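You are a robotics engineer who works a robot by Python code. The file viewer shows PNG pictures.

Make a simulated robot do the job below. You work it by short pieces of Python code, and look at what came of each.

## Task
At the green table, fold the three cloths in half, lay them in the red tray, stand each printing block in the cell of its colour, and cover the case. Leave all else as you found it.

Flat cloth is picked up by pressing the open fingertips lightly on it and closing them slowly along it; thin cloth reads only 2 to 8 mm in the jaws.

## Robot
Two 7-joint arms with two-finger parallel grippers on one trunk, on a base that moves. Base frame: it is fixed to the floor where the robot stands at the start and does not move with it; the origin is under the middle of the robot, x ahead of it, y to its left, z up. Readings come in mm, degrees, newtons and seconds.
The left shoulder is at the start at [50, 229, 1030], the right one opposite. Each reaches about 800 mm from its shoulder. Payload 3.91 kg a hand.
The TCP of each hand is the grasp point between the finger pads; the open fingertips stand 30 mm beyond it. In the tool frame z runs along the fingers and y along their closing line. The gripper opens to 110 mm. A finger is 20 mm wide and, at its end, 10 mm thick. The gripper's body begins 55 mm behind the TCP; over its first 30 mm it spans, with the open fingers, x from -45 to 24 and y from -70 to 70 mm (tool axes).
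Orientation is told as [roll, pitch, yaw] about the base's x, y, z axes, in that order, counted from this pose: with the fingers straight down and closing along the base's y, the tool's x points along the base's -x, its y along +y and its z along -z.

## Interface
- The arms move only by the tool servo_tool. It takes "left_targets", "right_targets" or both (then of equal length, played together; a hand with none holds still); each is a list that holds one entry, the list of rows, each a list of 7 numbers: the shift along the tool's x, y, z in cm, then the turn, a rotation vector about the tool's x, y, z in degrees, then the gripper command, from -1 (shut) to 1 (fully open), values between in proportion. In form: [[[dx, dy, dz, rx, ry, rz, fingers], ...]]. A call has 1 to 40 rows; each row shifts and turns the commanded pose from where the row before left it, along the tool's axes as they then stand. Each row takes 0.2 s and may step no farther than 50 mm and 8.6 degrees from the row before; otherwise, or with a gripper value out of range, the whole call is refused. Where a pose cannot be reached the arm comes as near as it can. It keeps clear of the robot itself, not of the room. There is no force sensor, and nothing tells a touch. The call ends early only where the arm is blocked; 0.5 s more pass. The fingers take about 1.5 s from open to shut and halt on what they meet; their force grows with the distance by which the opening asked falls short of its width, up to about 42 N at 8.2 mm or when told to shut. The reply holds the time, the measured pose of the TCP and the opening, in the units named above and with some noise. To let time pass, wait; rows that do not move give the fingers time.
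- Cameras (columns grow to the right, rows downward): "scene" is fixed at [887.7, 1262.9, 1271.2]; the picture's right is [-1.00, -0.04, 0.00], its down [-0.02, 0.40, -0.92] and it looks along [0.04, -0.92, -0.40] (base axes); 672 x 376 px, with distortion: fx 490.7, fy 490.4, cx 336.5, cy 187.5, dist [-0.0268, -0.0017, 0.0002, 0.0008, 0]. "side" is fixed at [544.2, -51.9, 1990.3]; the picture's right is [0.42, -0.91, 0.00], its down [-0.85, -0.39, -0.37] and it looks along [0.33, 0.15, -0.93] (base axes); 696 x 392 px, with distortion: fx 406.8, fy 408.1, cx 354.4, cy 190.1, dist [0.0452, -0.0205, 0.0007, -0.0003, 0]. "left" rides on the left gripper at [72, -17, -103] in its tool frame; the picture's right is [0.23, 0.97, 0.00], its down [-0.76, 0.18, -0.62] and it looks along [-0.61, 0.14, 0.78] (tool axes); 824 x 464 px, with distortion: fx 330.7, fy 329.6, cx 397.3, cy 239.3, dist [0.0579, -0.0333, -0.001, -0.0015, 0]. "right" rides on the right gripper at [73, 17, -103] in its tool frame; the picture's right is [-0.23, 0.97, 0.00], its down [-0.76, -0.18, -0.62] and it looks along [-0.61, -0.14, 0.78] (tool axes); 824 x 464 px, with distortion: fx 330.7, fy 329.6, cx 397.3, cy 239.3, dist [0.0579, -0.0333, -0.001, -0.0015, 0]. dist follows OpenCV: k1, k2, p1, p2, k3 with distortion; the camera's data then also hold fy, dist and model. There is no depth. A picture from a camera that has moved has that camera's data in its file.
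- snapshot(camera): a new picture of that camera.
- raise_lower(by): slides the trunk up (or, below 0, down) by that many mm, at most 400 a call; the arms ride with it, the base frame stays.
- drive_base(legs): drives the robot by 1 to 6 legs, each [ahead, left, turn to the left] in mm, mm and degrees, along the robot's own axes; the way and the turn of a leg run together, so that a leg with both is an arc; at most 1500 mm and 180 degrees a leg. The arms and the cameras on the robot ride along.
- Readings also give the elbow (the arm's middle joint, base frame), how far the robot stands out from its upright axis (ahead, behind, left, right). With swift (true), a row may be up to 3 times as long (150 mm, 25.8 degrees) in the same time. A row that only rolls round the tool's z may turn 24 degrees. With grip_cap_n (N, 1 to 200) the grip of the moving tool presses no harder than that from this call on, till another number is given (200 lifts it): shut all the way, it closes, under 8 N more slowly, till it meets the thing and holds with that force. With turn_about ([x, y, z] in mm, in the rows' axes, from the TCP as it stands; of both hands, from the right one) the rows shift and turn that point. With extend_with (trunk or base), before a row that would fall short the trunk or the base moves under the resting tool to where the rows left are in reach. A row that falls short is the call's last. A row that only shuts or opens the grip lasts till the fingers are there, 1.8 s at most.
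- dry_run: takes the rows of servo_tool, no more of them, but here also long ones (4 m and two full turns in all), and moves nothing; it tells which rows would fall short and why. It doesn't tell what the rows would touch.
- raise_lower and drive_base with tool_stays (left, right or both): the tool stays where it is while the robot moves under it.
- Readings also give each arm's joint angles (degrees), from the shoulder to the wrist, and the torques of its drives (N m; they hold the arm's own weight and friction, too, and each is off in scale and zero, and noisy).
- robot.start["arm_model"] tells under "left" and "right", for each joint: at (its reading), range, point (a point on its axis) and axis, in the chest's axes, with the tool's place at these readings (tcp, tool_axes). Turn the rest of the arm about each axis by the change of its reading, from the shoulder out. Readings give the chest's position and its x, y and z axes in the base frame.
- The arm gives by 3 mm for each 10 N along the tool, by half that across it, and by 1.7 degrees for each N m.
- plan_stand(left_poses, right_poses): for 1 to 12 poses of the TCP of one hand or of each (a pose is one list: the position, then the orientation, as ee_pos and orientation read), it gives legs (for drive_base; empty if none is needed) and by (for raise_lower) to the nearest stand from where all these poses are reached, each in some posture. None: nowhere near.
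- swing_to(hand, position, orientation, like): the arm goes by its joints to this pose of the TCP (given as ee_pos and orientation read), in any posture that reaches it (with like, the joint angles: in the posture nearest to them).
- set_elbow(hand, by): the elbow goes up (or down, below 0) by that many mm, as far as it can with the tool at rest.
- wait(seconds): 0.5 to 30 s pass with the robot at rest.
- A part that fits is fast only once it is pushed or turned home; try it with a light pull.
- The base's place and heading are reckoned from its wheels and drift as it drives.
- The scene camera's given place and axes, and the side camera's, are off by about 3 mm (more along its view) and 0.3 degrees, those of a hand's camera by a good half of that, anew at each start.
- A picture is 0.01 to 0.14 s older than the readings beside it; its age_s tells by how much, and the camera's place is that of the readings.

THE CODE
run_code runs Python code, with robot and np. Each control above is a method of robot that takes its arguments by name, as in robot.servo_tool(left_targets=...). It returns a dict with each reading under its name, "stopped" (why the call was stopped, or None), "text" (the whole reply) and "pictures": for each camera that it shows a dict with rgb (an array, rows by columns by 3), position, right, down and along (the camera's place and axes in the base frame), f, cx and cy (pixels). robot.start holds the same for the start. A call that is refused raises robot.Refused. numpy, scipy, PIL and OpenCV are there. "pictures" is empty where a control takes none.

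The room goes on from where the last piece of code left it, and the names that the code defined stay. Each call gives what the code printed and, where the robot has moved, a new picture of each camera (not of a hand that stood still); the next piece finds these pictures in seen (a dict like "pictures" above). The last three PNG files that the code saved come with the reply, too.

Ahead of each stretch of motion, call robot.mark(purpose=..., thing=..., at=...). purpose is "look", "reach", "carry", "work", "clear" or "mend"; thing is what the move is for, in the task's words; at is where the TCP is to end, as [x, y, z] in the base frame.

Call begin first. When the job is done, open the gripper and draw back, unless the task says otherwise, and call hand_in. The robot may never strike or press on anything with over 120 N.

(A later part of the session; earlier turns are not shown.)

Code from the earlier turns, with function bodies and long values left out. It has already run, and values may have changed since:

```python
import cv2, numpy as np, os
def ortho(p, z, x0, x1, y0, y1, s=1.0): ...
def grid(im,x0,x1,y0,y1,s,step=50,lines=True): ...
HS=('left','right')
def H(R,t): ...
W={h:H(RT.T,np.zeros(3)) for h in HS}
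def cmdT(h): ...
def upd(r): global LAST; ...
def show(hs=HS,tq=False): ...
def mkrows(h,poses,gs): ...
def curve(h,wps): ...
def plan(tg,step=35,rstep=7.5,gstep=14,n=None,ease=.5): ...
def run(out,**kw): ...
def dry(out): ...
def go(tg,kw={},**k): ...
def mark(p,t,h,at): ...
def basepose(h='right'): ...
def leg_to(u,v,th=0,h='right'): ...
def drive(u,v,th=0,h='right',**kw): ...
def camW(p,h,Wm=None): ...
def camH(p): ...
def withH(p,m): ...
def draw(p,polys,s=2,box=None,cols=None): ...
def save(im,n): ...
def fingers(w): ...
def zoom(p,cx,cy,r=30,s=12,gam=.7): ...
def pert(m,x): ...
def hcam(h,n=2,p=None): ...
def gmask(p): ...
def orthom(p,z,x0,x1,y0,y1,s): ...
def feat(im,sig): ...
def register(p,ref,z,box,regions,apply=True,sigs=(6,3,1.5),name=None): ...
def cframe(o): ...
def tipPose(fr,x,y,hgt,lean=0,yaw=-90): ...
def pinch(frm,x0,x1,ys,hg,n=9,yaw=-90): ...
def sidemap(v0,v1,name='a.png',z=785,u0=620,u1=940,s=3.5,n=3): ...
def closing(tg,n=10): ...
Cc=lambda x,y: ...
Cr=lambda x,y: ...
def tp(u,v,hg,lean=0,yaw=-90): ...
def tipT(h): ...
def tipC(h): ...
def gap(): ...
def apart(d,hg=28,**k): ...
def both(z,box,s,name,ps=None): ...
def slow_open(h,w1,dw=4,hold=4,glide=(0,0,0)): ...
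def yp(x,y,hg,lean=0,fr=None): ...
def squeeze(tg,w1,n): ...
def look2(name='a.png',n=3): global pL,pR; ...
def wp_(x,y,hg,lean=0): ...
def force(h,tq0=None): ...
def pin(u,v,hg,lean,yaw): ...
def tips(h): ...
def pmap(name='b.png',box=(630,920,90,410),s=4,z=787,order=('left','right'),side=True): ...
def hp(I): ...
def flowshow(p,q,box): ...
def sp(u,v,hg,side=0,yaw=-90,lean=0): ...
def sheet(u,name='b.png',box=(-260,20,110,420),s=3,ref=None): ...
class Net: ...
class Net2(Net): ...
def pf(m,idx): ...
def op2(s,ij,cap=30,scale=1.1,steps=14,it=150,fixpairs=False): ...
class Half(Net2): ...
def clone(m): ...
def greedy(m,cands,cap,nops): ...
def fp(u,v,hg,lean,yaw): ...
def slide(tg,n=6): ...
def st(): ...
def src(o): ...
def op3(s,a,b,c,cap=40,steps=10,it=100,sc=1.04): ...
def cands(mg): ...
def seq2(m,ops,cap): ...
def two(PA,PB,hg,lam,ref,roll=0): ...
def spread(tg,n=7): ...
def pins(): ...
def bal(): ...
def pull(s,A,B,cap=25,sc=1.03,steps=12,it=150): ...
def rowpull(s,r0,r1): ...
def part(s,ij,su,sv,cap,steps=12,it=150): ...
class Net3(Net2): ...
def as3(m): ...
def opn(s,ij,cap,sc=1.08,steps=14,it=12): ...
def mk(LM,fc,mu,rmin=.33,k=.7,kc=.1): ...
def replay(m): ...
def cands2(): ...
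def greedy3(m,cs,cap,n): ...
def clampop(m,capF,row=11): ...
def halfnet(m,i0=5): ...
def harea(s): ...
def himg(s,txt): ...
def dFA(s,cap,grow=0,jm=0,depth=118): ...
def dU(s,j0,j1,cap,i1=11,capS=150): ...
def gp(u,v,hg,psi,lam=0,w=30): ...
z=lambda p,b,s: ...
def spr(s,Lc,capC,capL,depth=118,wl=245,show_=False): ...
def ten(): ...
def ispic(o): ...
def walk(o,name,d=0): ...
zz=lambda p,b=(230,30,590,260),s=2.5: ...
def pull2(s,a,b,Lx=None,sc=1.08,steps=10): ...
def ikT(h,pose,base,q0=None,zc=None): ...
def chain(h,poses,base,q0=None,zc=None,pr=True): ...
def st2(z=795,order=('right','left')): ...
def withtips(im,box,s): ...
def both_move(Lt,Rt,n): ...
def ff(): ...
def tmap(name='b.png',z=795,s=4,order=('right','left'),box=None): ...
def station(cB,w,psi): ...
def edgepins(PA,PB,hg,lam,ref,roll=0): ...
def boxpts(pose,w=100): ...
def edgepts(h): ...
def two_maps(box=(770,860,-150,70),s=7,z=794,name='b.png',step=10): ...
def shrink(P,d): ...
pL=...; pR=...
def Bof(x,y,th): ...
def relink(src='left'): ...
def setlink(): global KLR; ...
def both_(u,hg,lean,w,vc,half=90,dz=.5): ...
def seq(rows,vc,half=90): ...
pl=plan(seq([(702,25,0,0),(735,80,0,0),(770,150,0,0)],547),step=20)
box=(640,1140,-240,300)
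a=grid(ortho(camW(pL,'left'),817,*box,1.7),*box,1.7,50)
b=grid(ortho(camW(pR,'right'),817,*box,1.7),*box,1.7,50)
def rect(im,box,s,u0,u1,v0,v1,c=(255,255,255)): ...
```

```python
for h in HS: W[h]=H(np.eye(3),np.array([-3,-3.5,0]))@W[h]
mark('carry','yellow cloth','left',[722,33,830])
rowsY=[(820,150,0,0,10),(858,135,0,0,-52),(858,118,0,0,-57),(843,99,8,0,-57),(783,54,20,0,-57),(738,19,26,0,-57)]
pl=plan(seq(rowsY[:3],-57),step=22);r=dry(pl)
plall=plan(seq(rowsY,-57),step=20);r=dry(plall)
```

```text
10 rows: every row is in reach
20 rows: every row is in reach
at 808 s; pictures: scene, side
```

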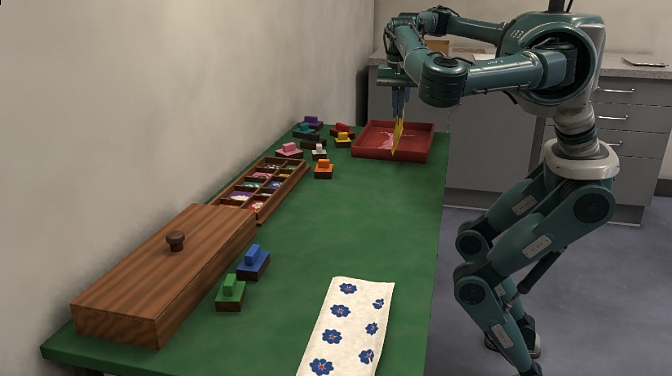

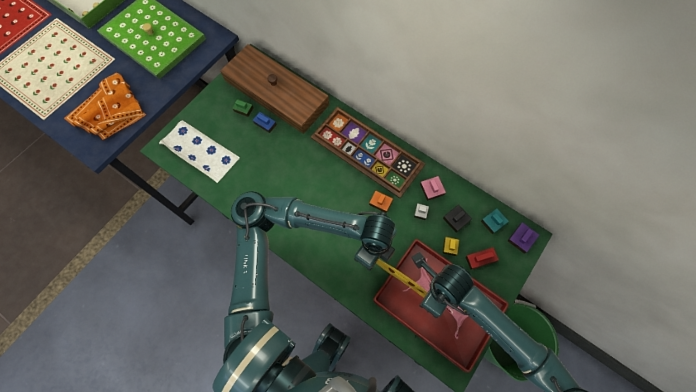

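```python
run(pl);show();look2();tmap('b.png',z=800,s=3.5,box=(660,920,-230,120))
```

```text
left T [858.2  33.3 932.8] rpy [ -0.2   0.  -90.2] lag [ 0.2  0.3 -0.2] w 1.6 q [ 87.3  16.5 -81.4  80.4  86.2 -97.3 -26.2] elb [ 710.  292. 1086.] 
right T [ 859.2 -147.4  933.7] rpy [ -0.1   0.2 -89.9] lag [ 0.2 -0.4  0.2] w 1.8 q [ 93.7  33.5 -90.7  89.  -86.7  91.3 -34.4] elb [ 674. -384. 1115.] 
t 811.1 chest [ 353.6   -2.2 1098. ]
at 811 s; pictures: scene, right, left, side, a.png, b.png
```

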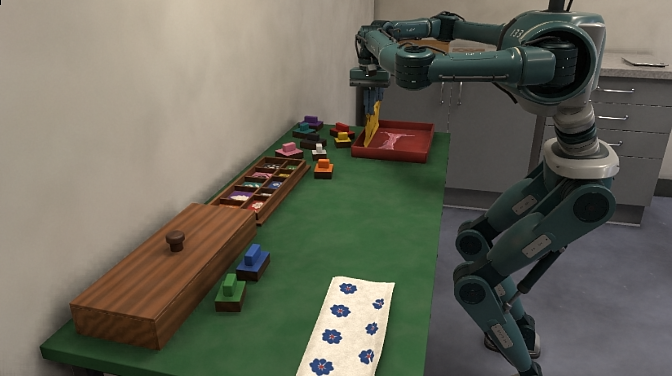

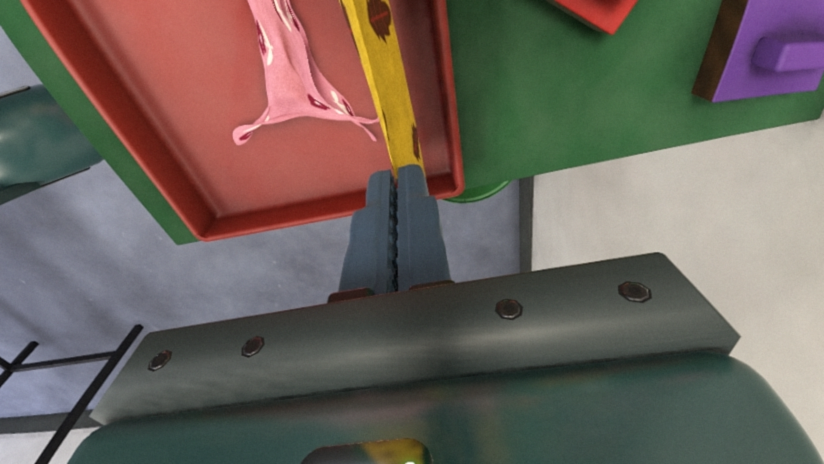

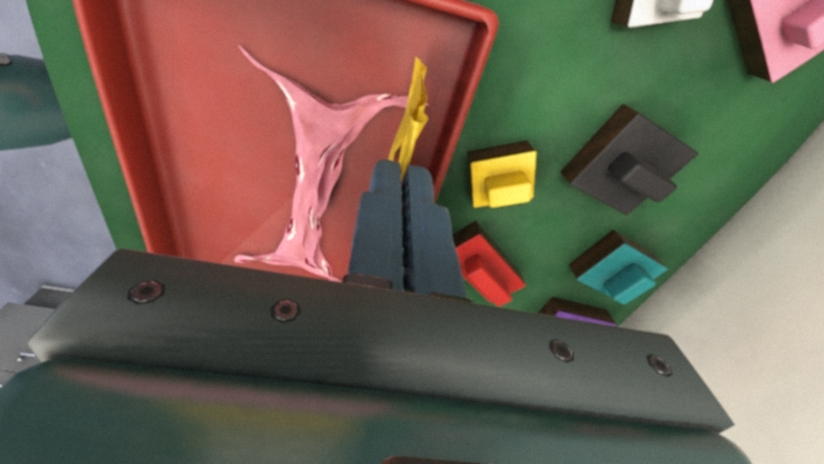

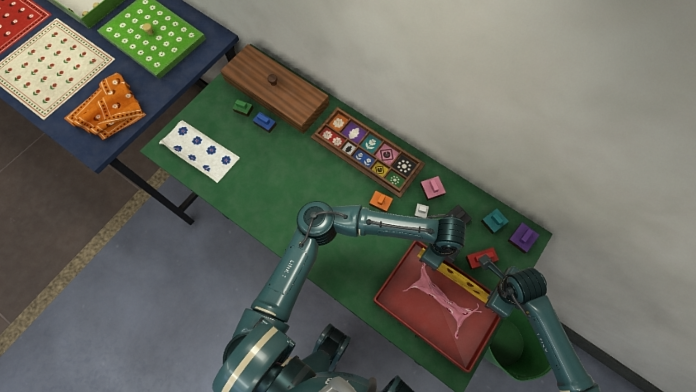

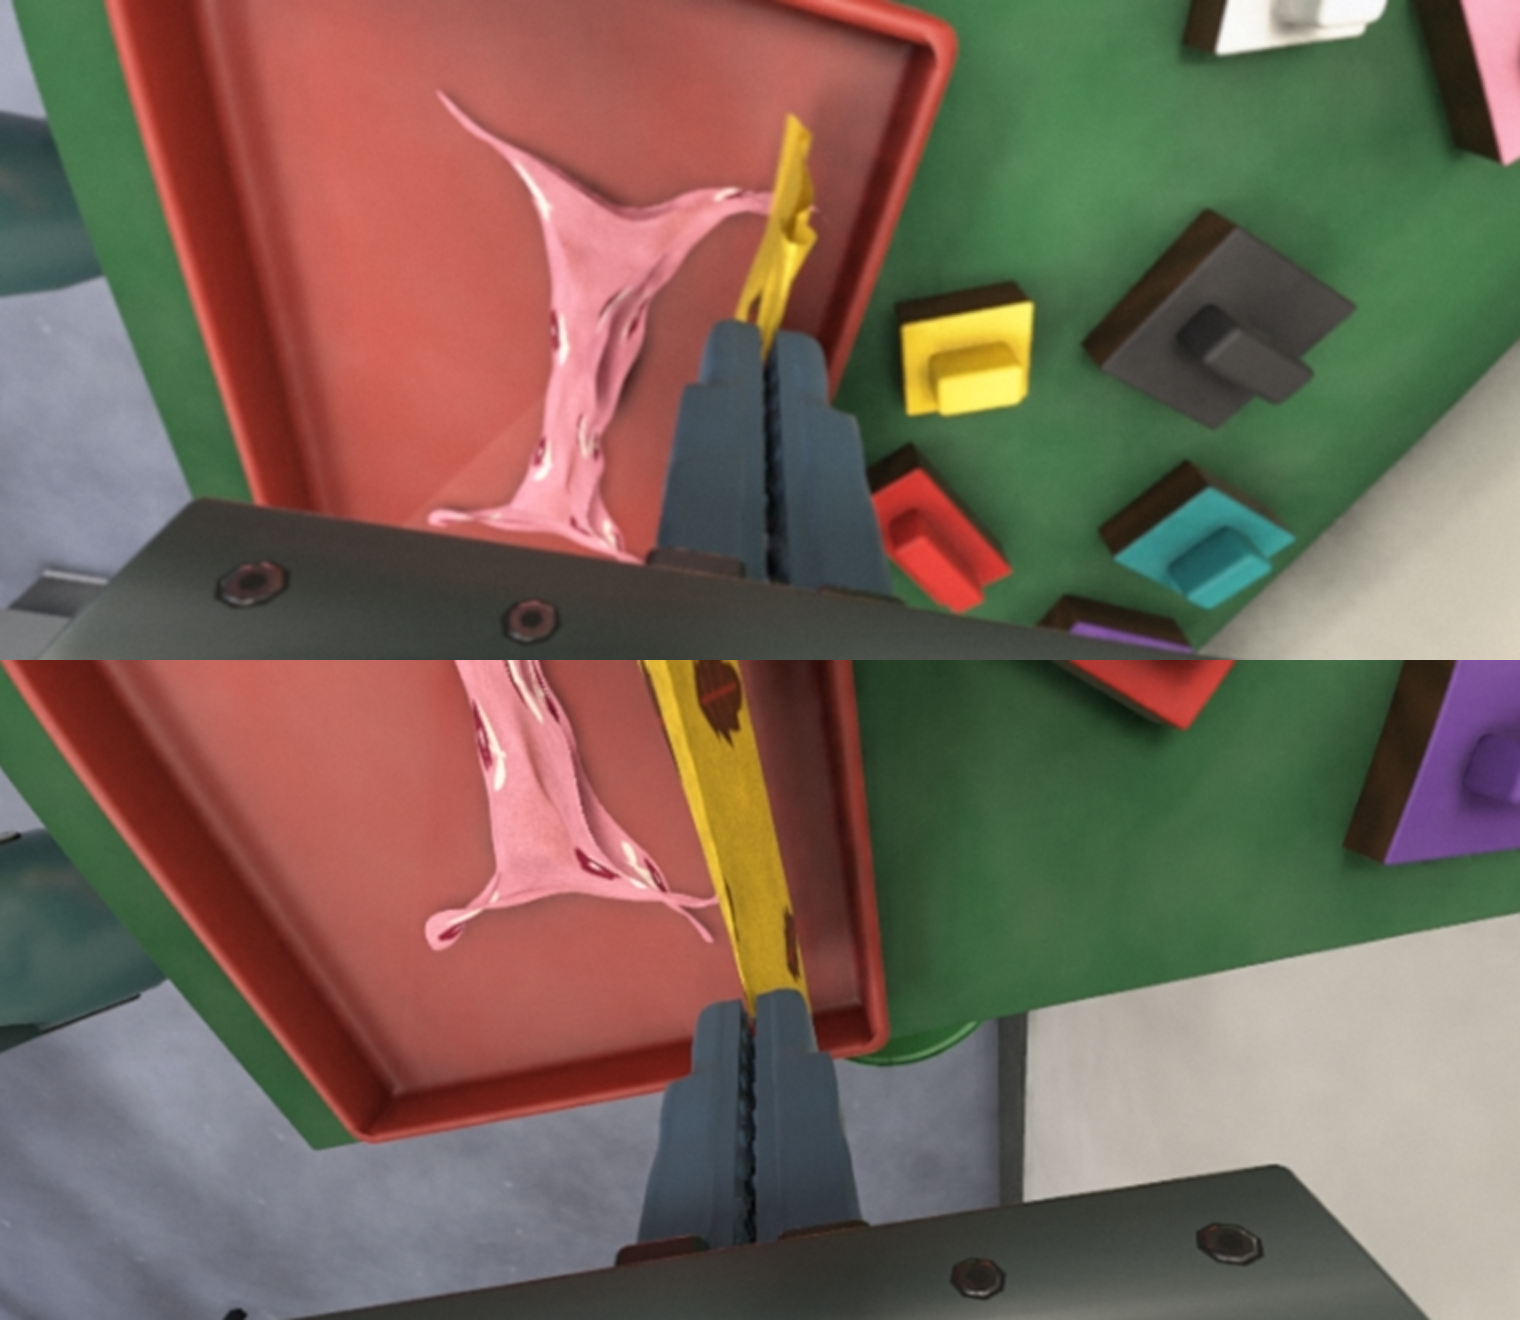

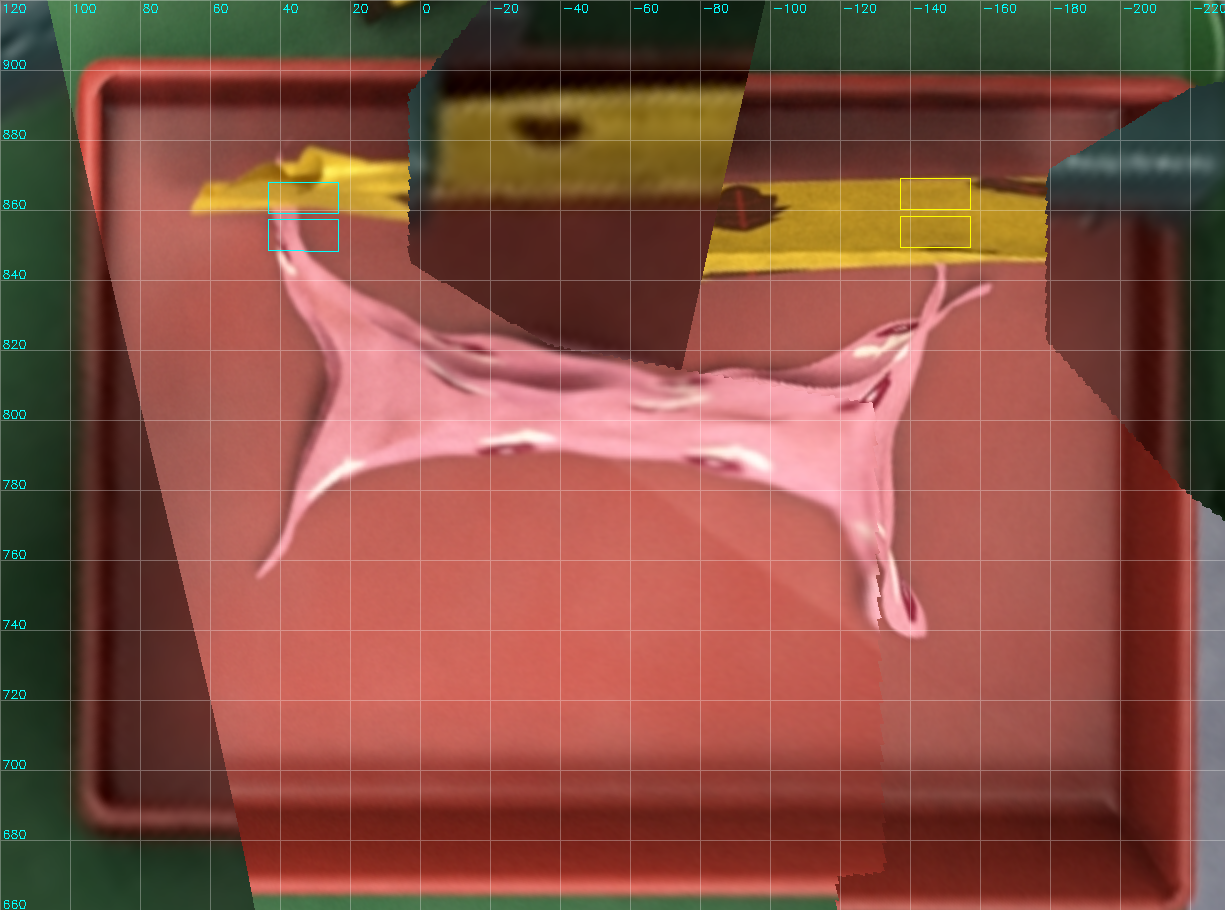

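```python
pl=plan(seq(rowsY[3:],-57),step=17);run(pl);show();ff();look2();tmap('b.png',z=797,s=3.5,box=(660,920,-230,120))
```

```text
left T [725.   33.2 830.9] rpy [ 25.9   0.2 -90.1] lag [ 0.2  0.2 -0.1] w 1.6 q [ 77.6  23.3 -99.  124.6  47.5 -91.7  14. ] elb [ 693.  327. 1032.] 
right T [ 726.  -147.1  832.2] rpy [ 26.1   0.3 -90. ] lag [ 0.1 -0.1  0.8] w 1.6 q [  81.7   46.7 -104.2  135.2 -135.1   81.2    5.5] elb [ 628. -442. 1061.] 
t 814.3 chest [ 353.7   -2.1 1098.6]
FL [ 0.   1.9 -1.1] FR [2.1 0.4 2.5] wR 1.6
at 816 s; pictures: scene, right, left, side, a.png, b.png
```

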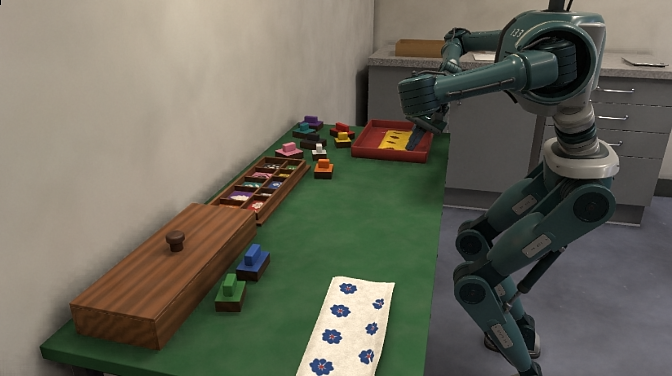

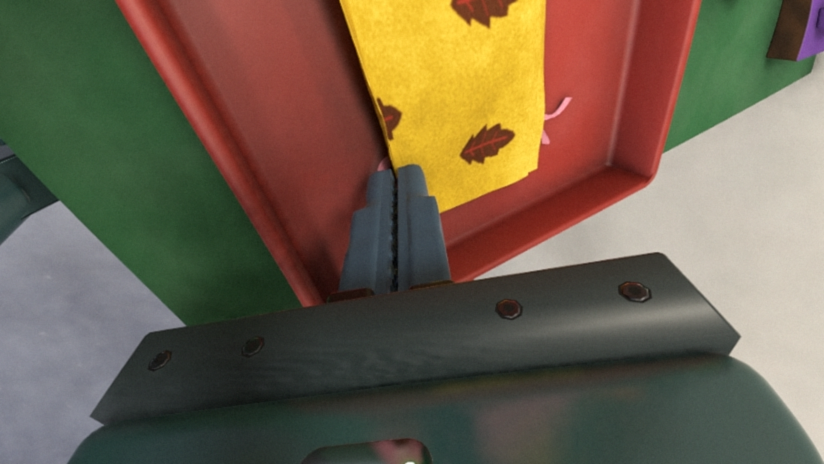

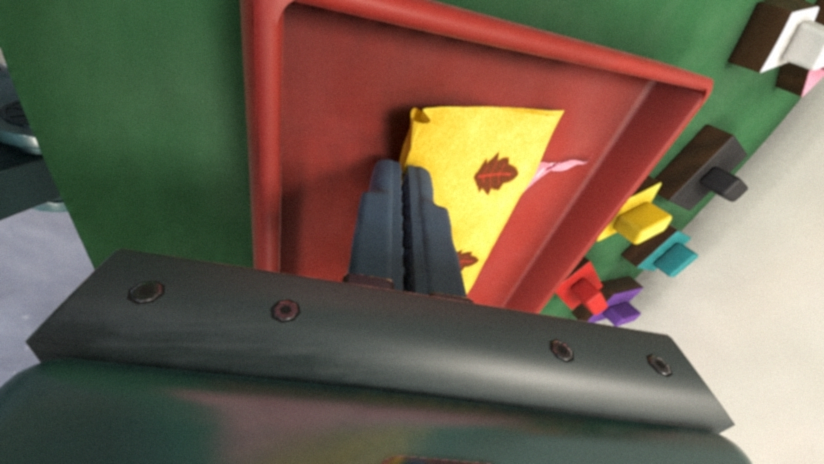

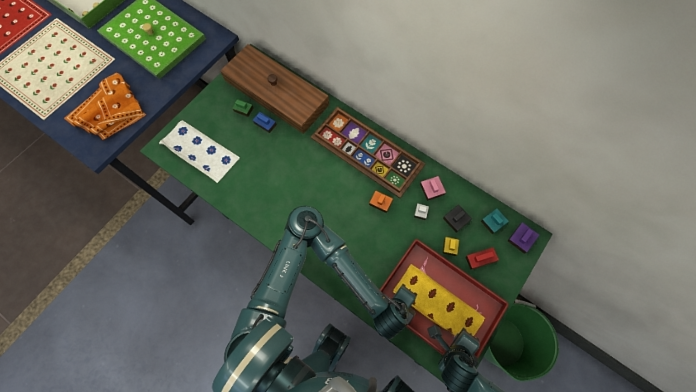

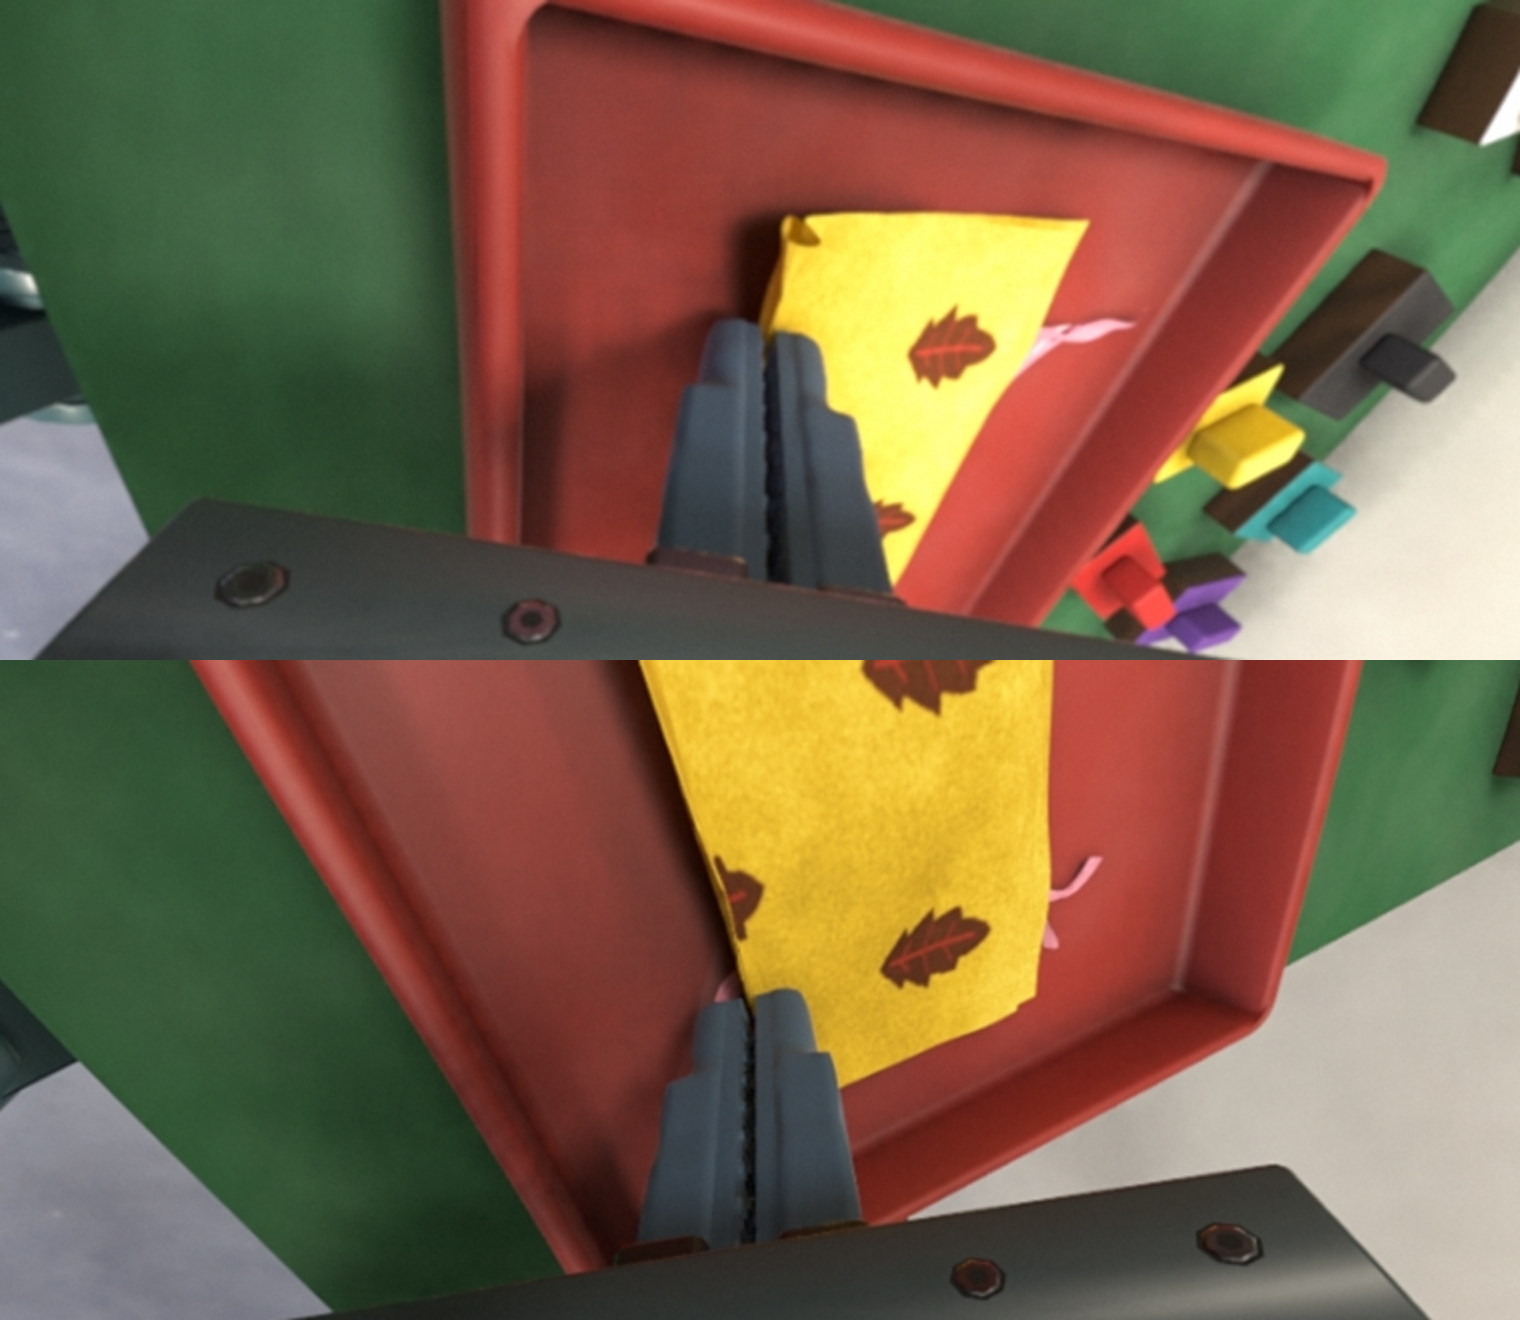

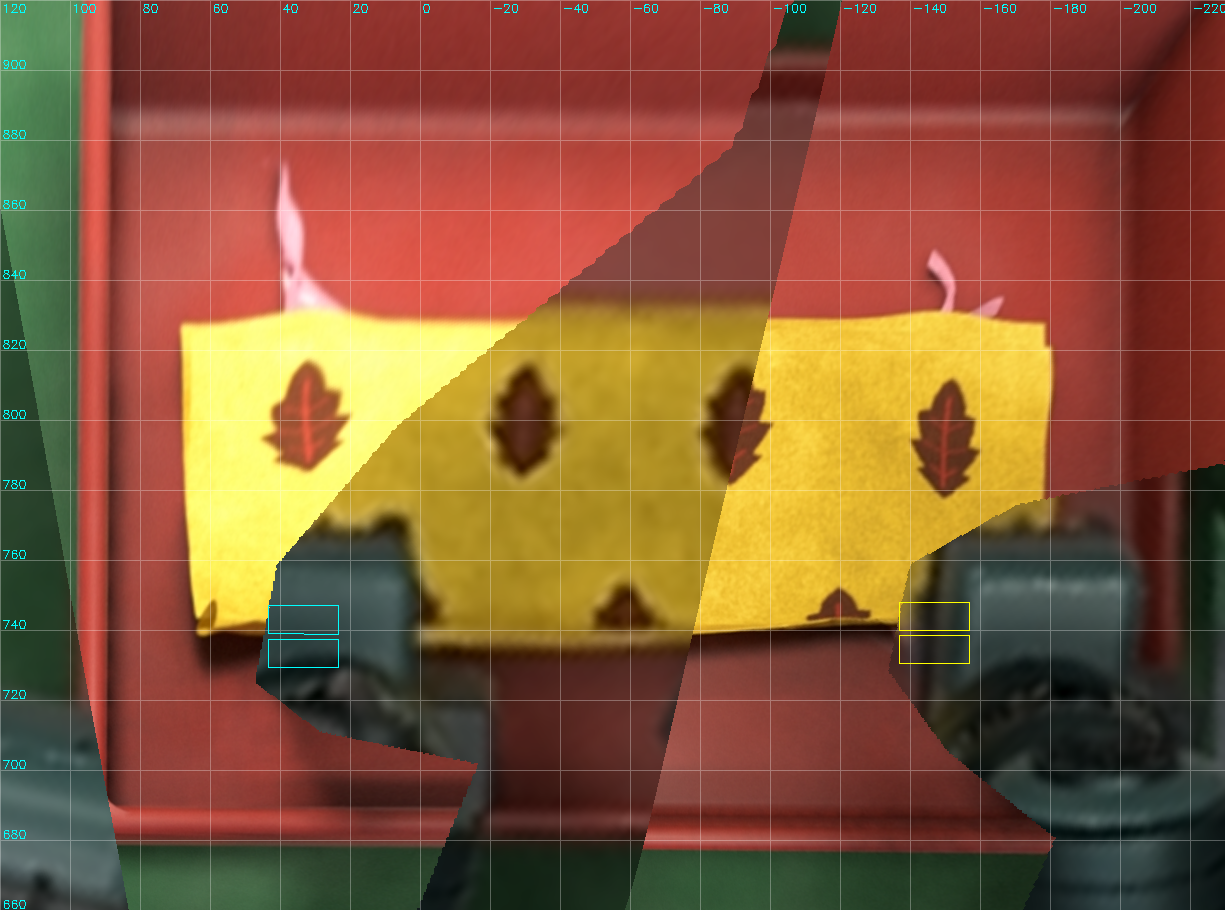

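```python
mark('clear','yellow cloth','left',[740,60,785+100+30])
x=738
pl=plan(seq([(x,20.5,26,7),(x,23,26,14),(x-7,42,24,22),(x-5,80,10,22),(x-10,105,0,20,-30)],-57),step=25,gstep=7)
run(pl);show();look2();tmap('b.png',z=797,s=3.5,box=(660,920,-230,120))
```

```text
left T [728.3  60.  920.3] rpy [  0.1   0.  -90.2] lag [ 0.3 -0.   0.3] w 20.0 q [ 85.5  29.  -81.9 114.9  88.8 -97.   -3.9] elb [ 688.  356. 1074.] 
right T [ 729.1 -119.4  921.7] rpy [  0.   -0.1 -89.9] lag [0.1 0.6 1.2] w 20.0 q [ 94.2  39.2 -91.2 119.  -86.5  89.8 -10.2] elb [ 657. -410. 1112.] 
t 818.6 chest [ 353.6   -2.  1093.9]
at 819 s; pictures: scene, right, left, side, a.png, b.png
```

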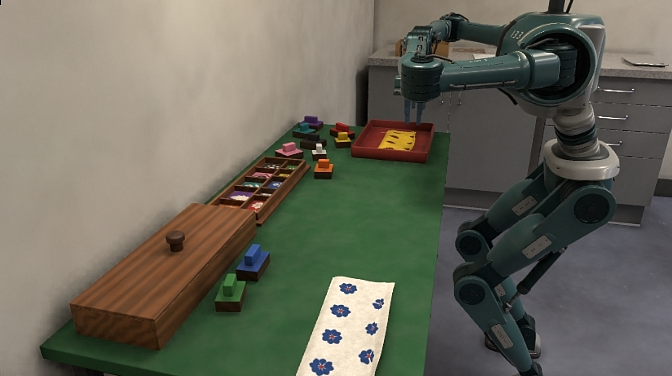

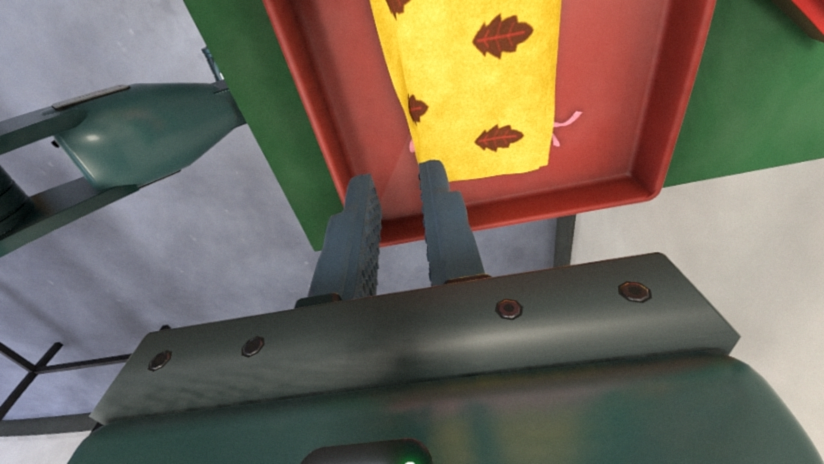

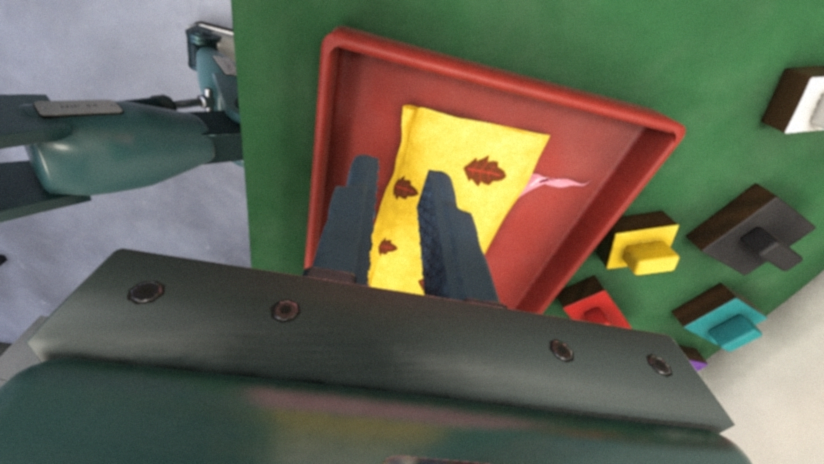

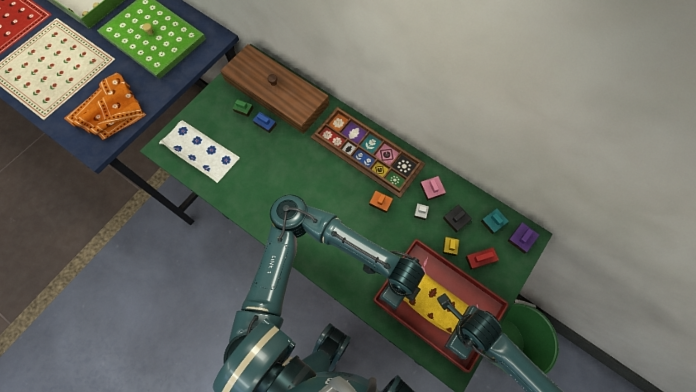

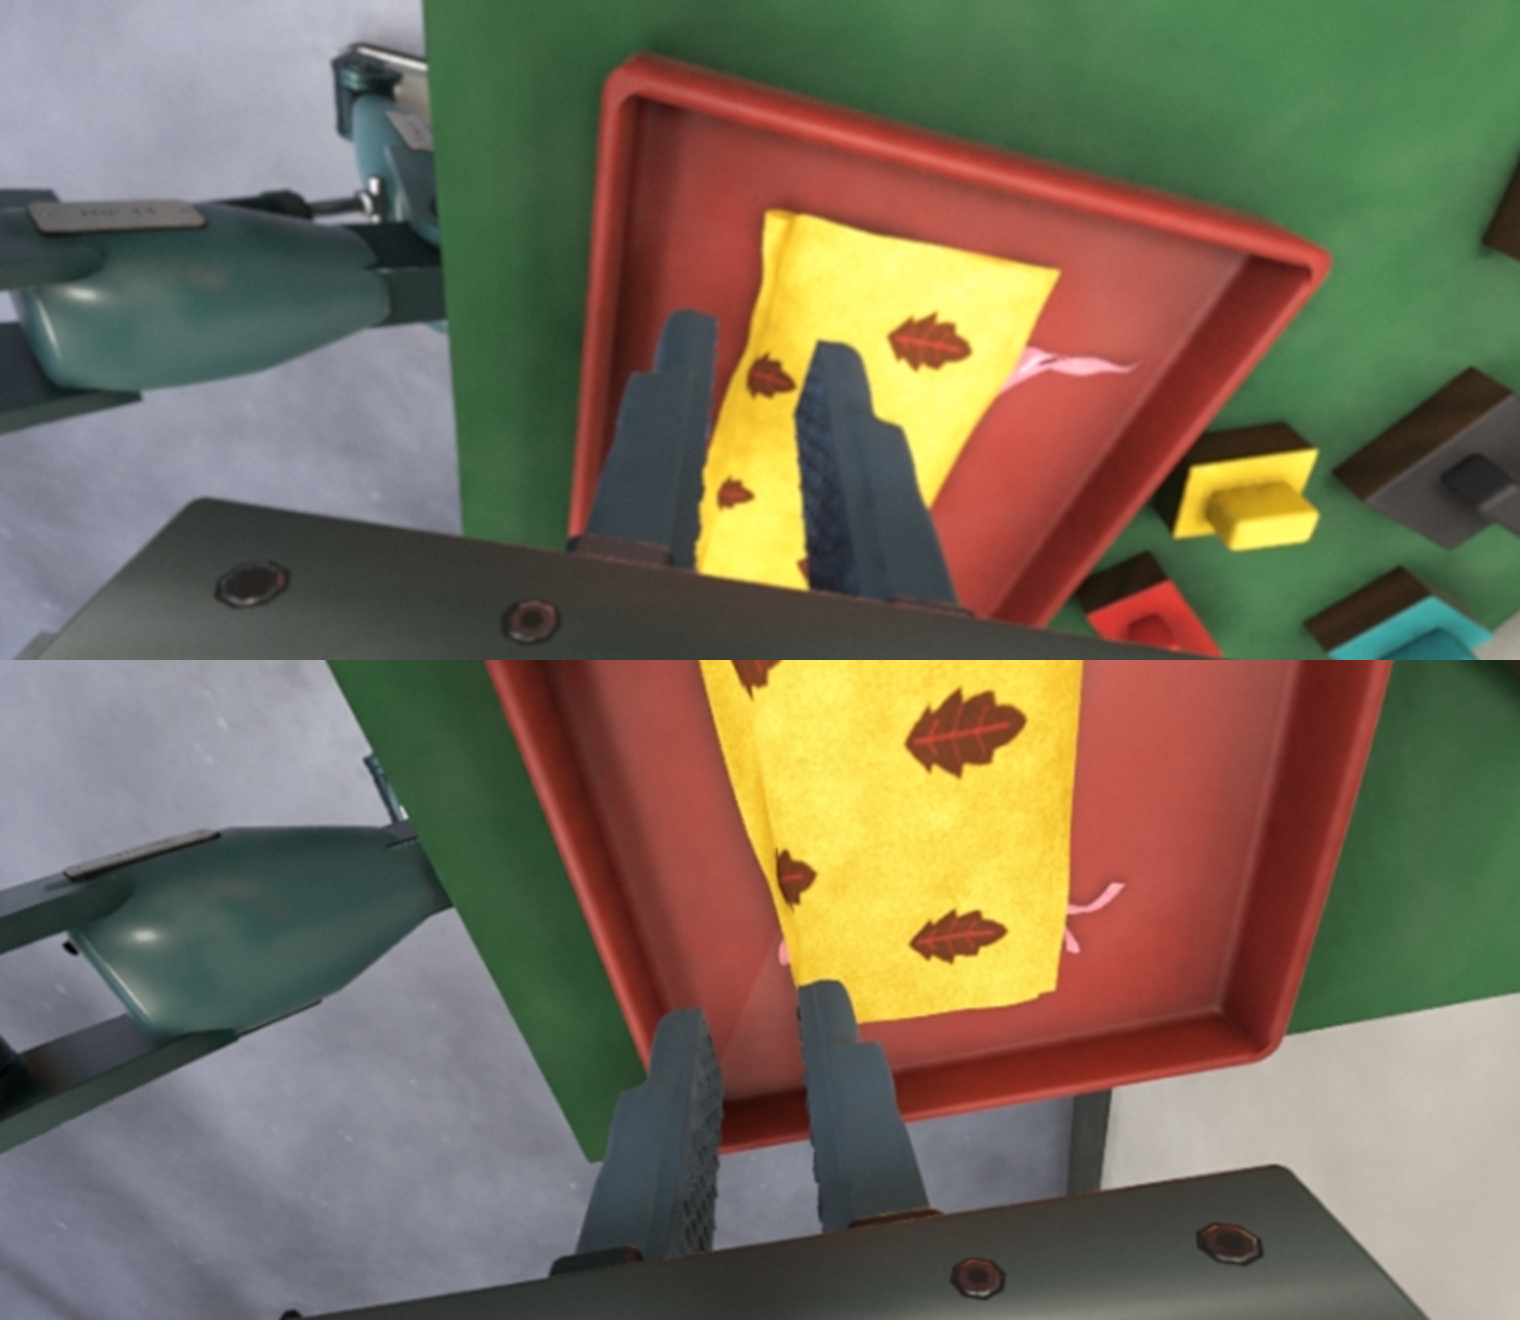

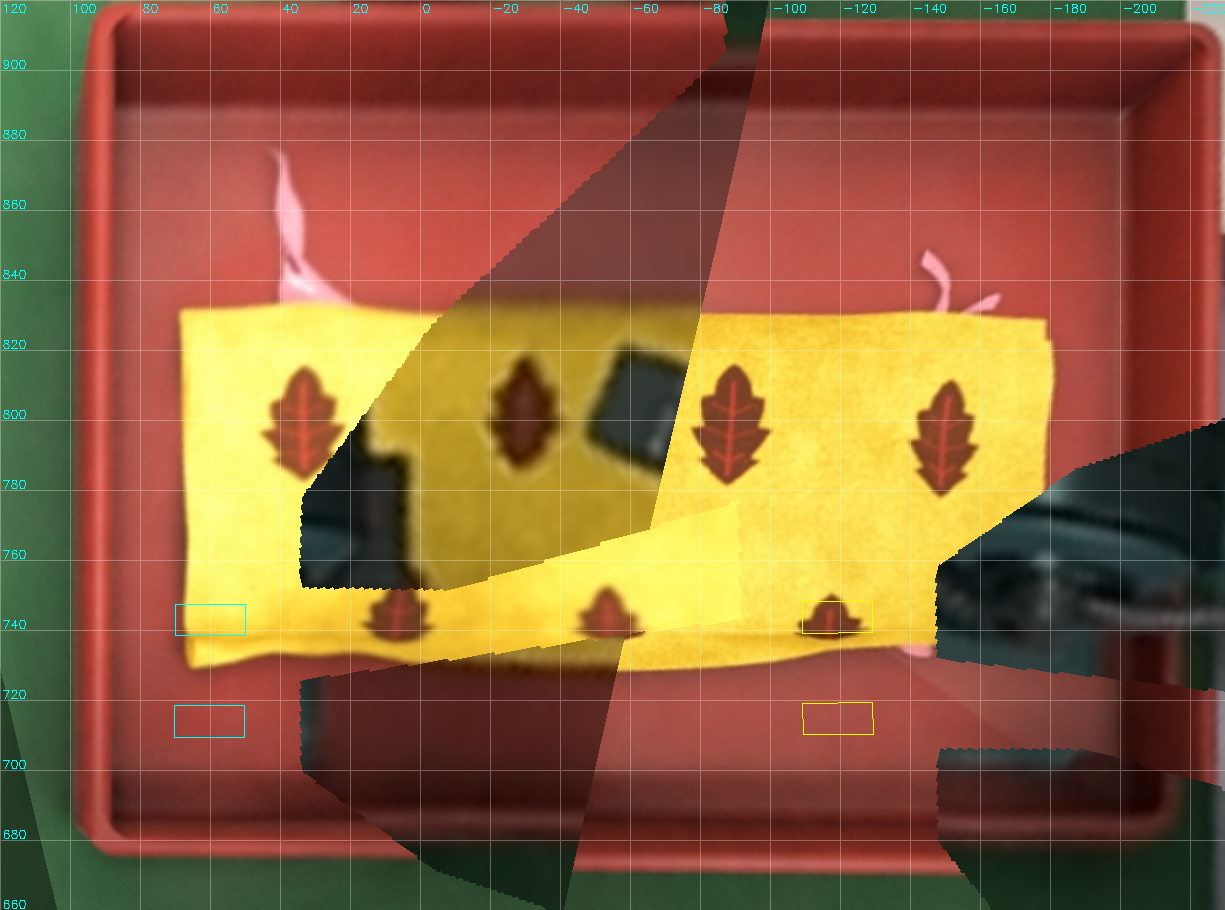

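```python
mark('reach','white cloth','left',[735,765,920])
r=drive(360,705,0,h='left');relink('left');show();look2()
box=(600,1000,600,1000)
pmap('b.png',box=box,s=3,z=787)
```

```text
leg [  1.8 707.4   0.6] -> [365.5 705.9   0.2]
left T [738.3 773.4 920.2] rpy [  0.1   0.  -89.4] lag [0. 0. 0.] w 20.0 q [ 85.5  28.9 -82.  115.   88.7 -96.9  -3.9] elb [ 694. 1068. 1074.] 
right T [741.6 593.9 921.5] rpy [ -0.   -0.1 -89.2] lag [0. 0. 0.] w 20.0 q [ 94.2  39.3 -91.2 119.1 -86.5  89.8 -10.1] elb [ 673.  301. 1112.] 
t 825.1 chest [ 364.4  706.3 1094. ]
at 825 s; pictures: scene, right, left, side, a.png, b.png
```

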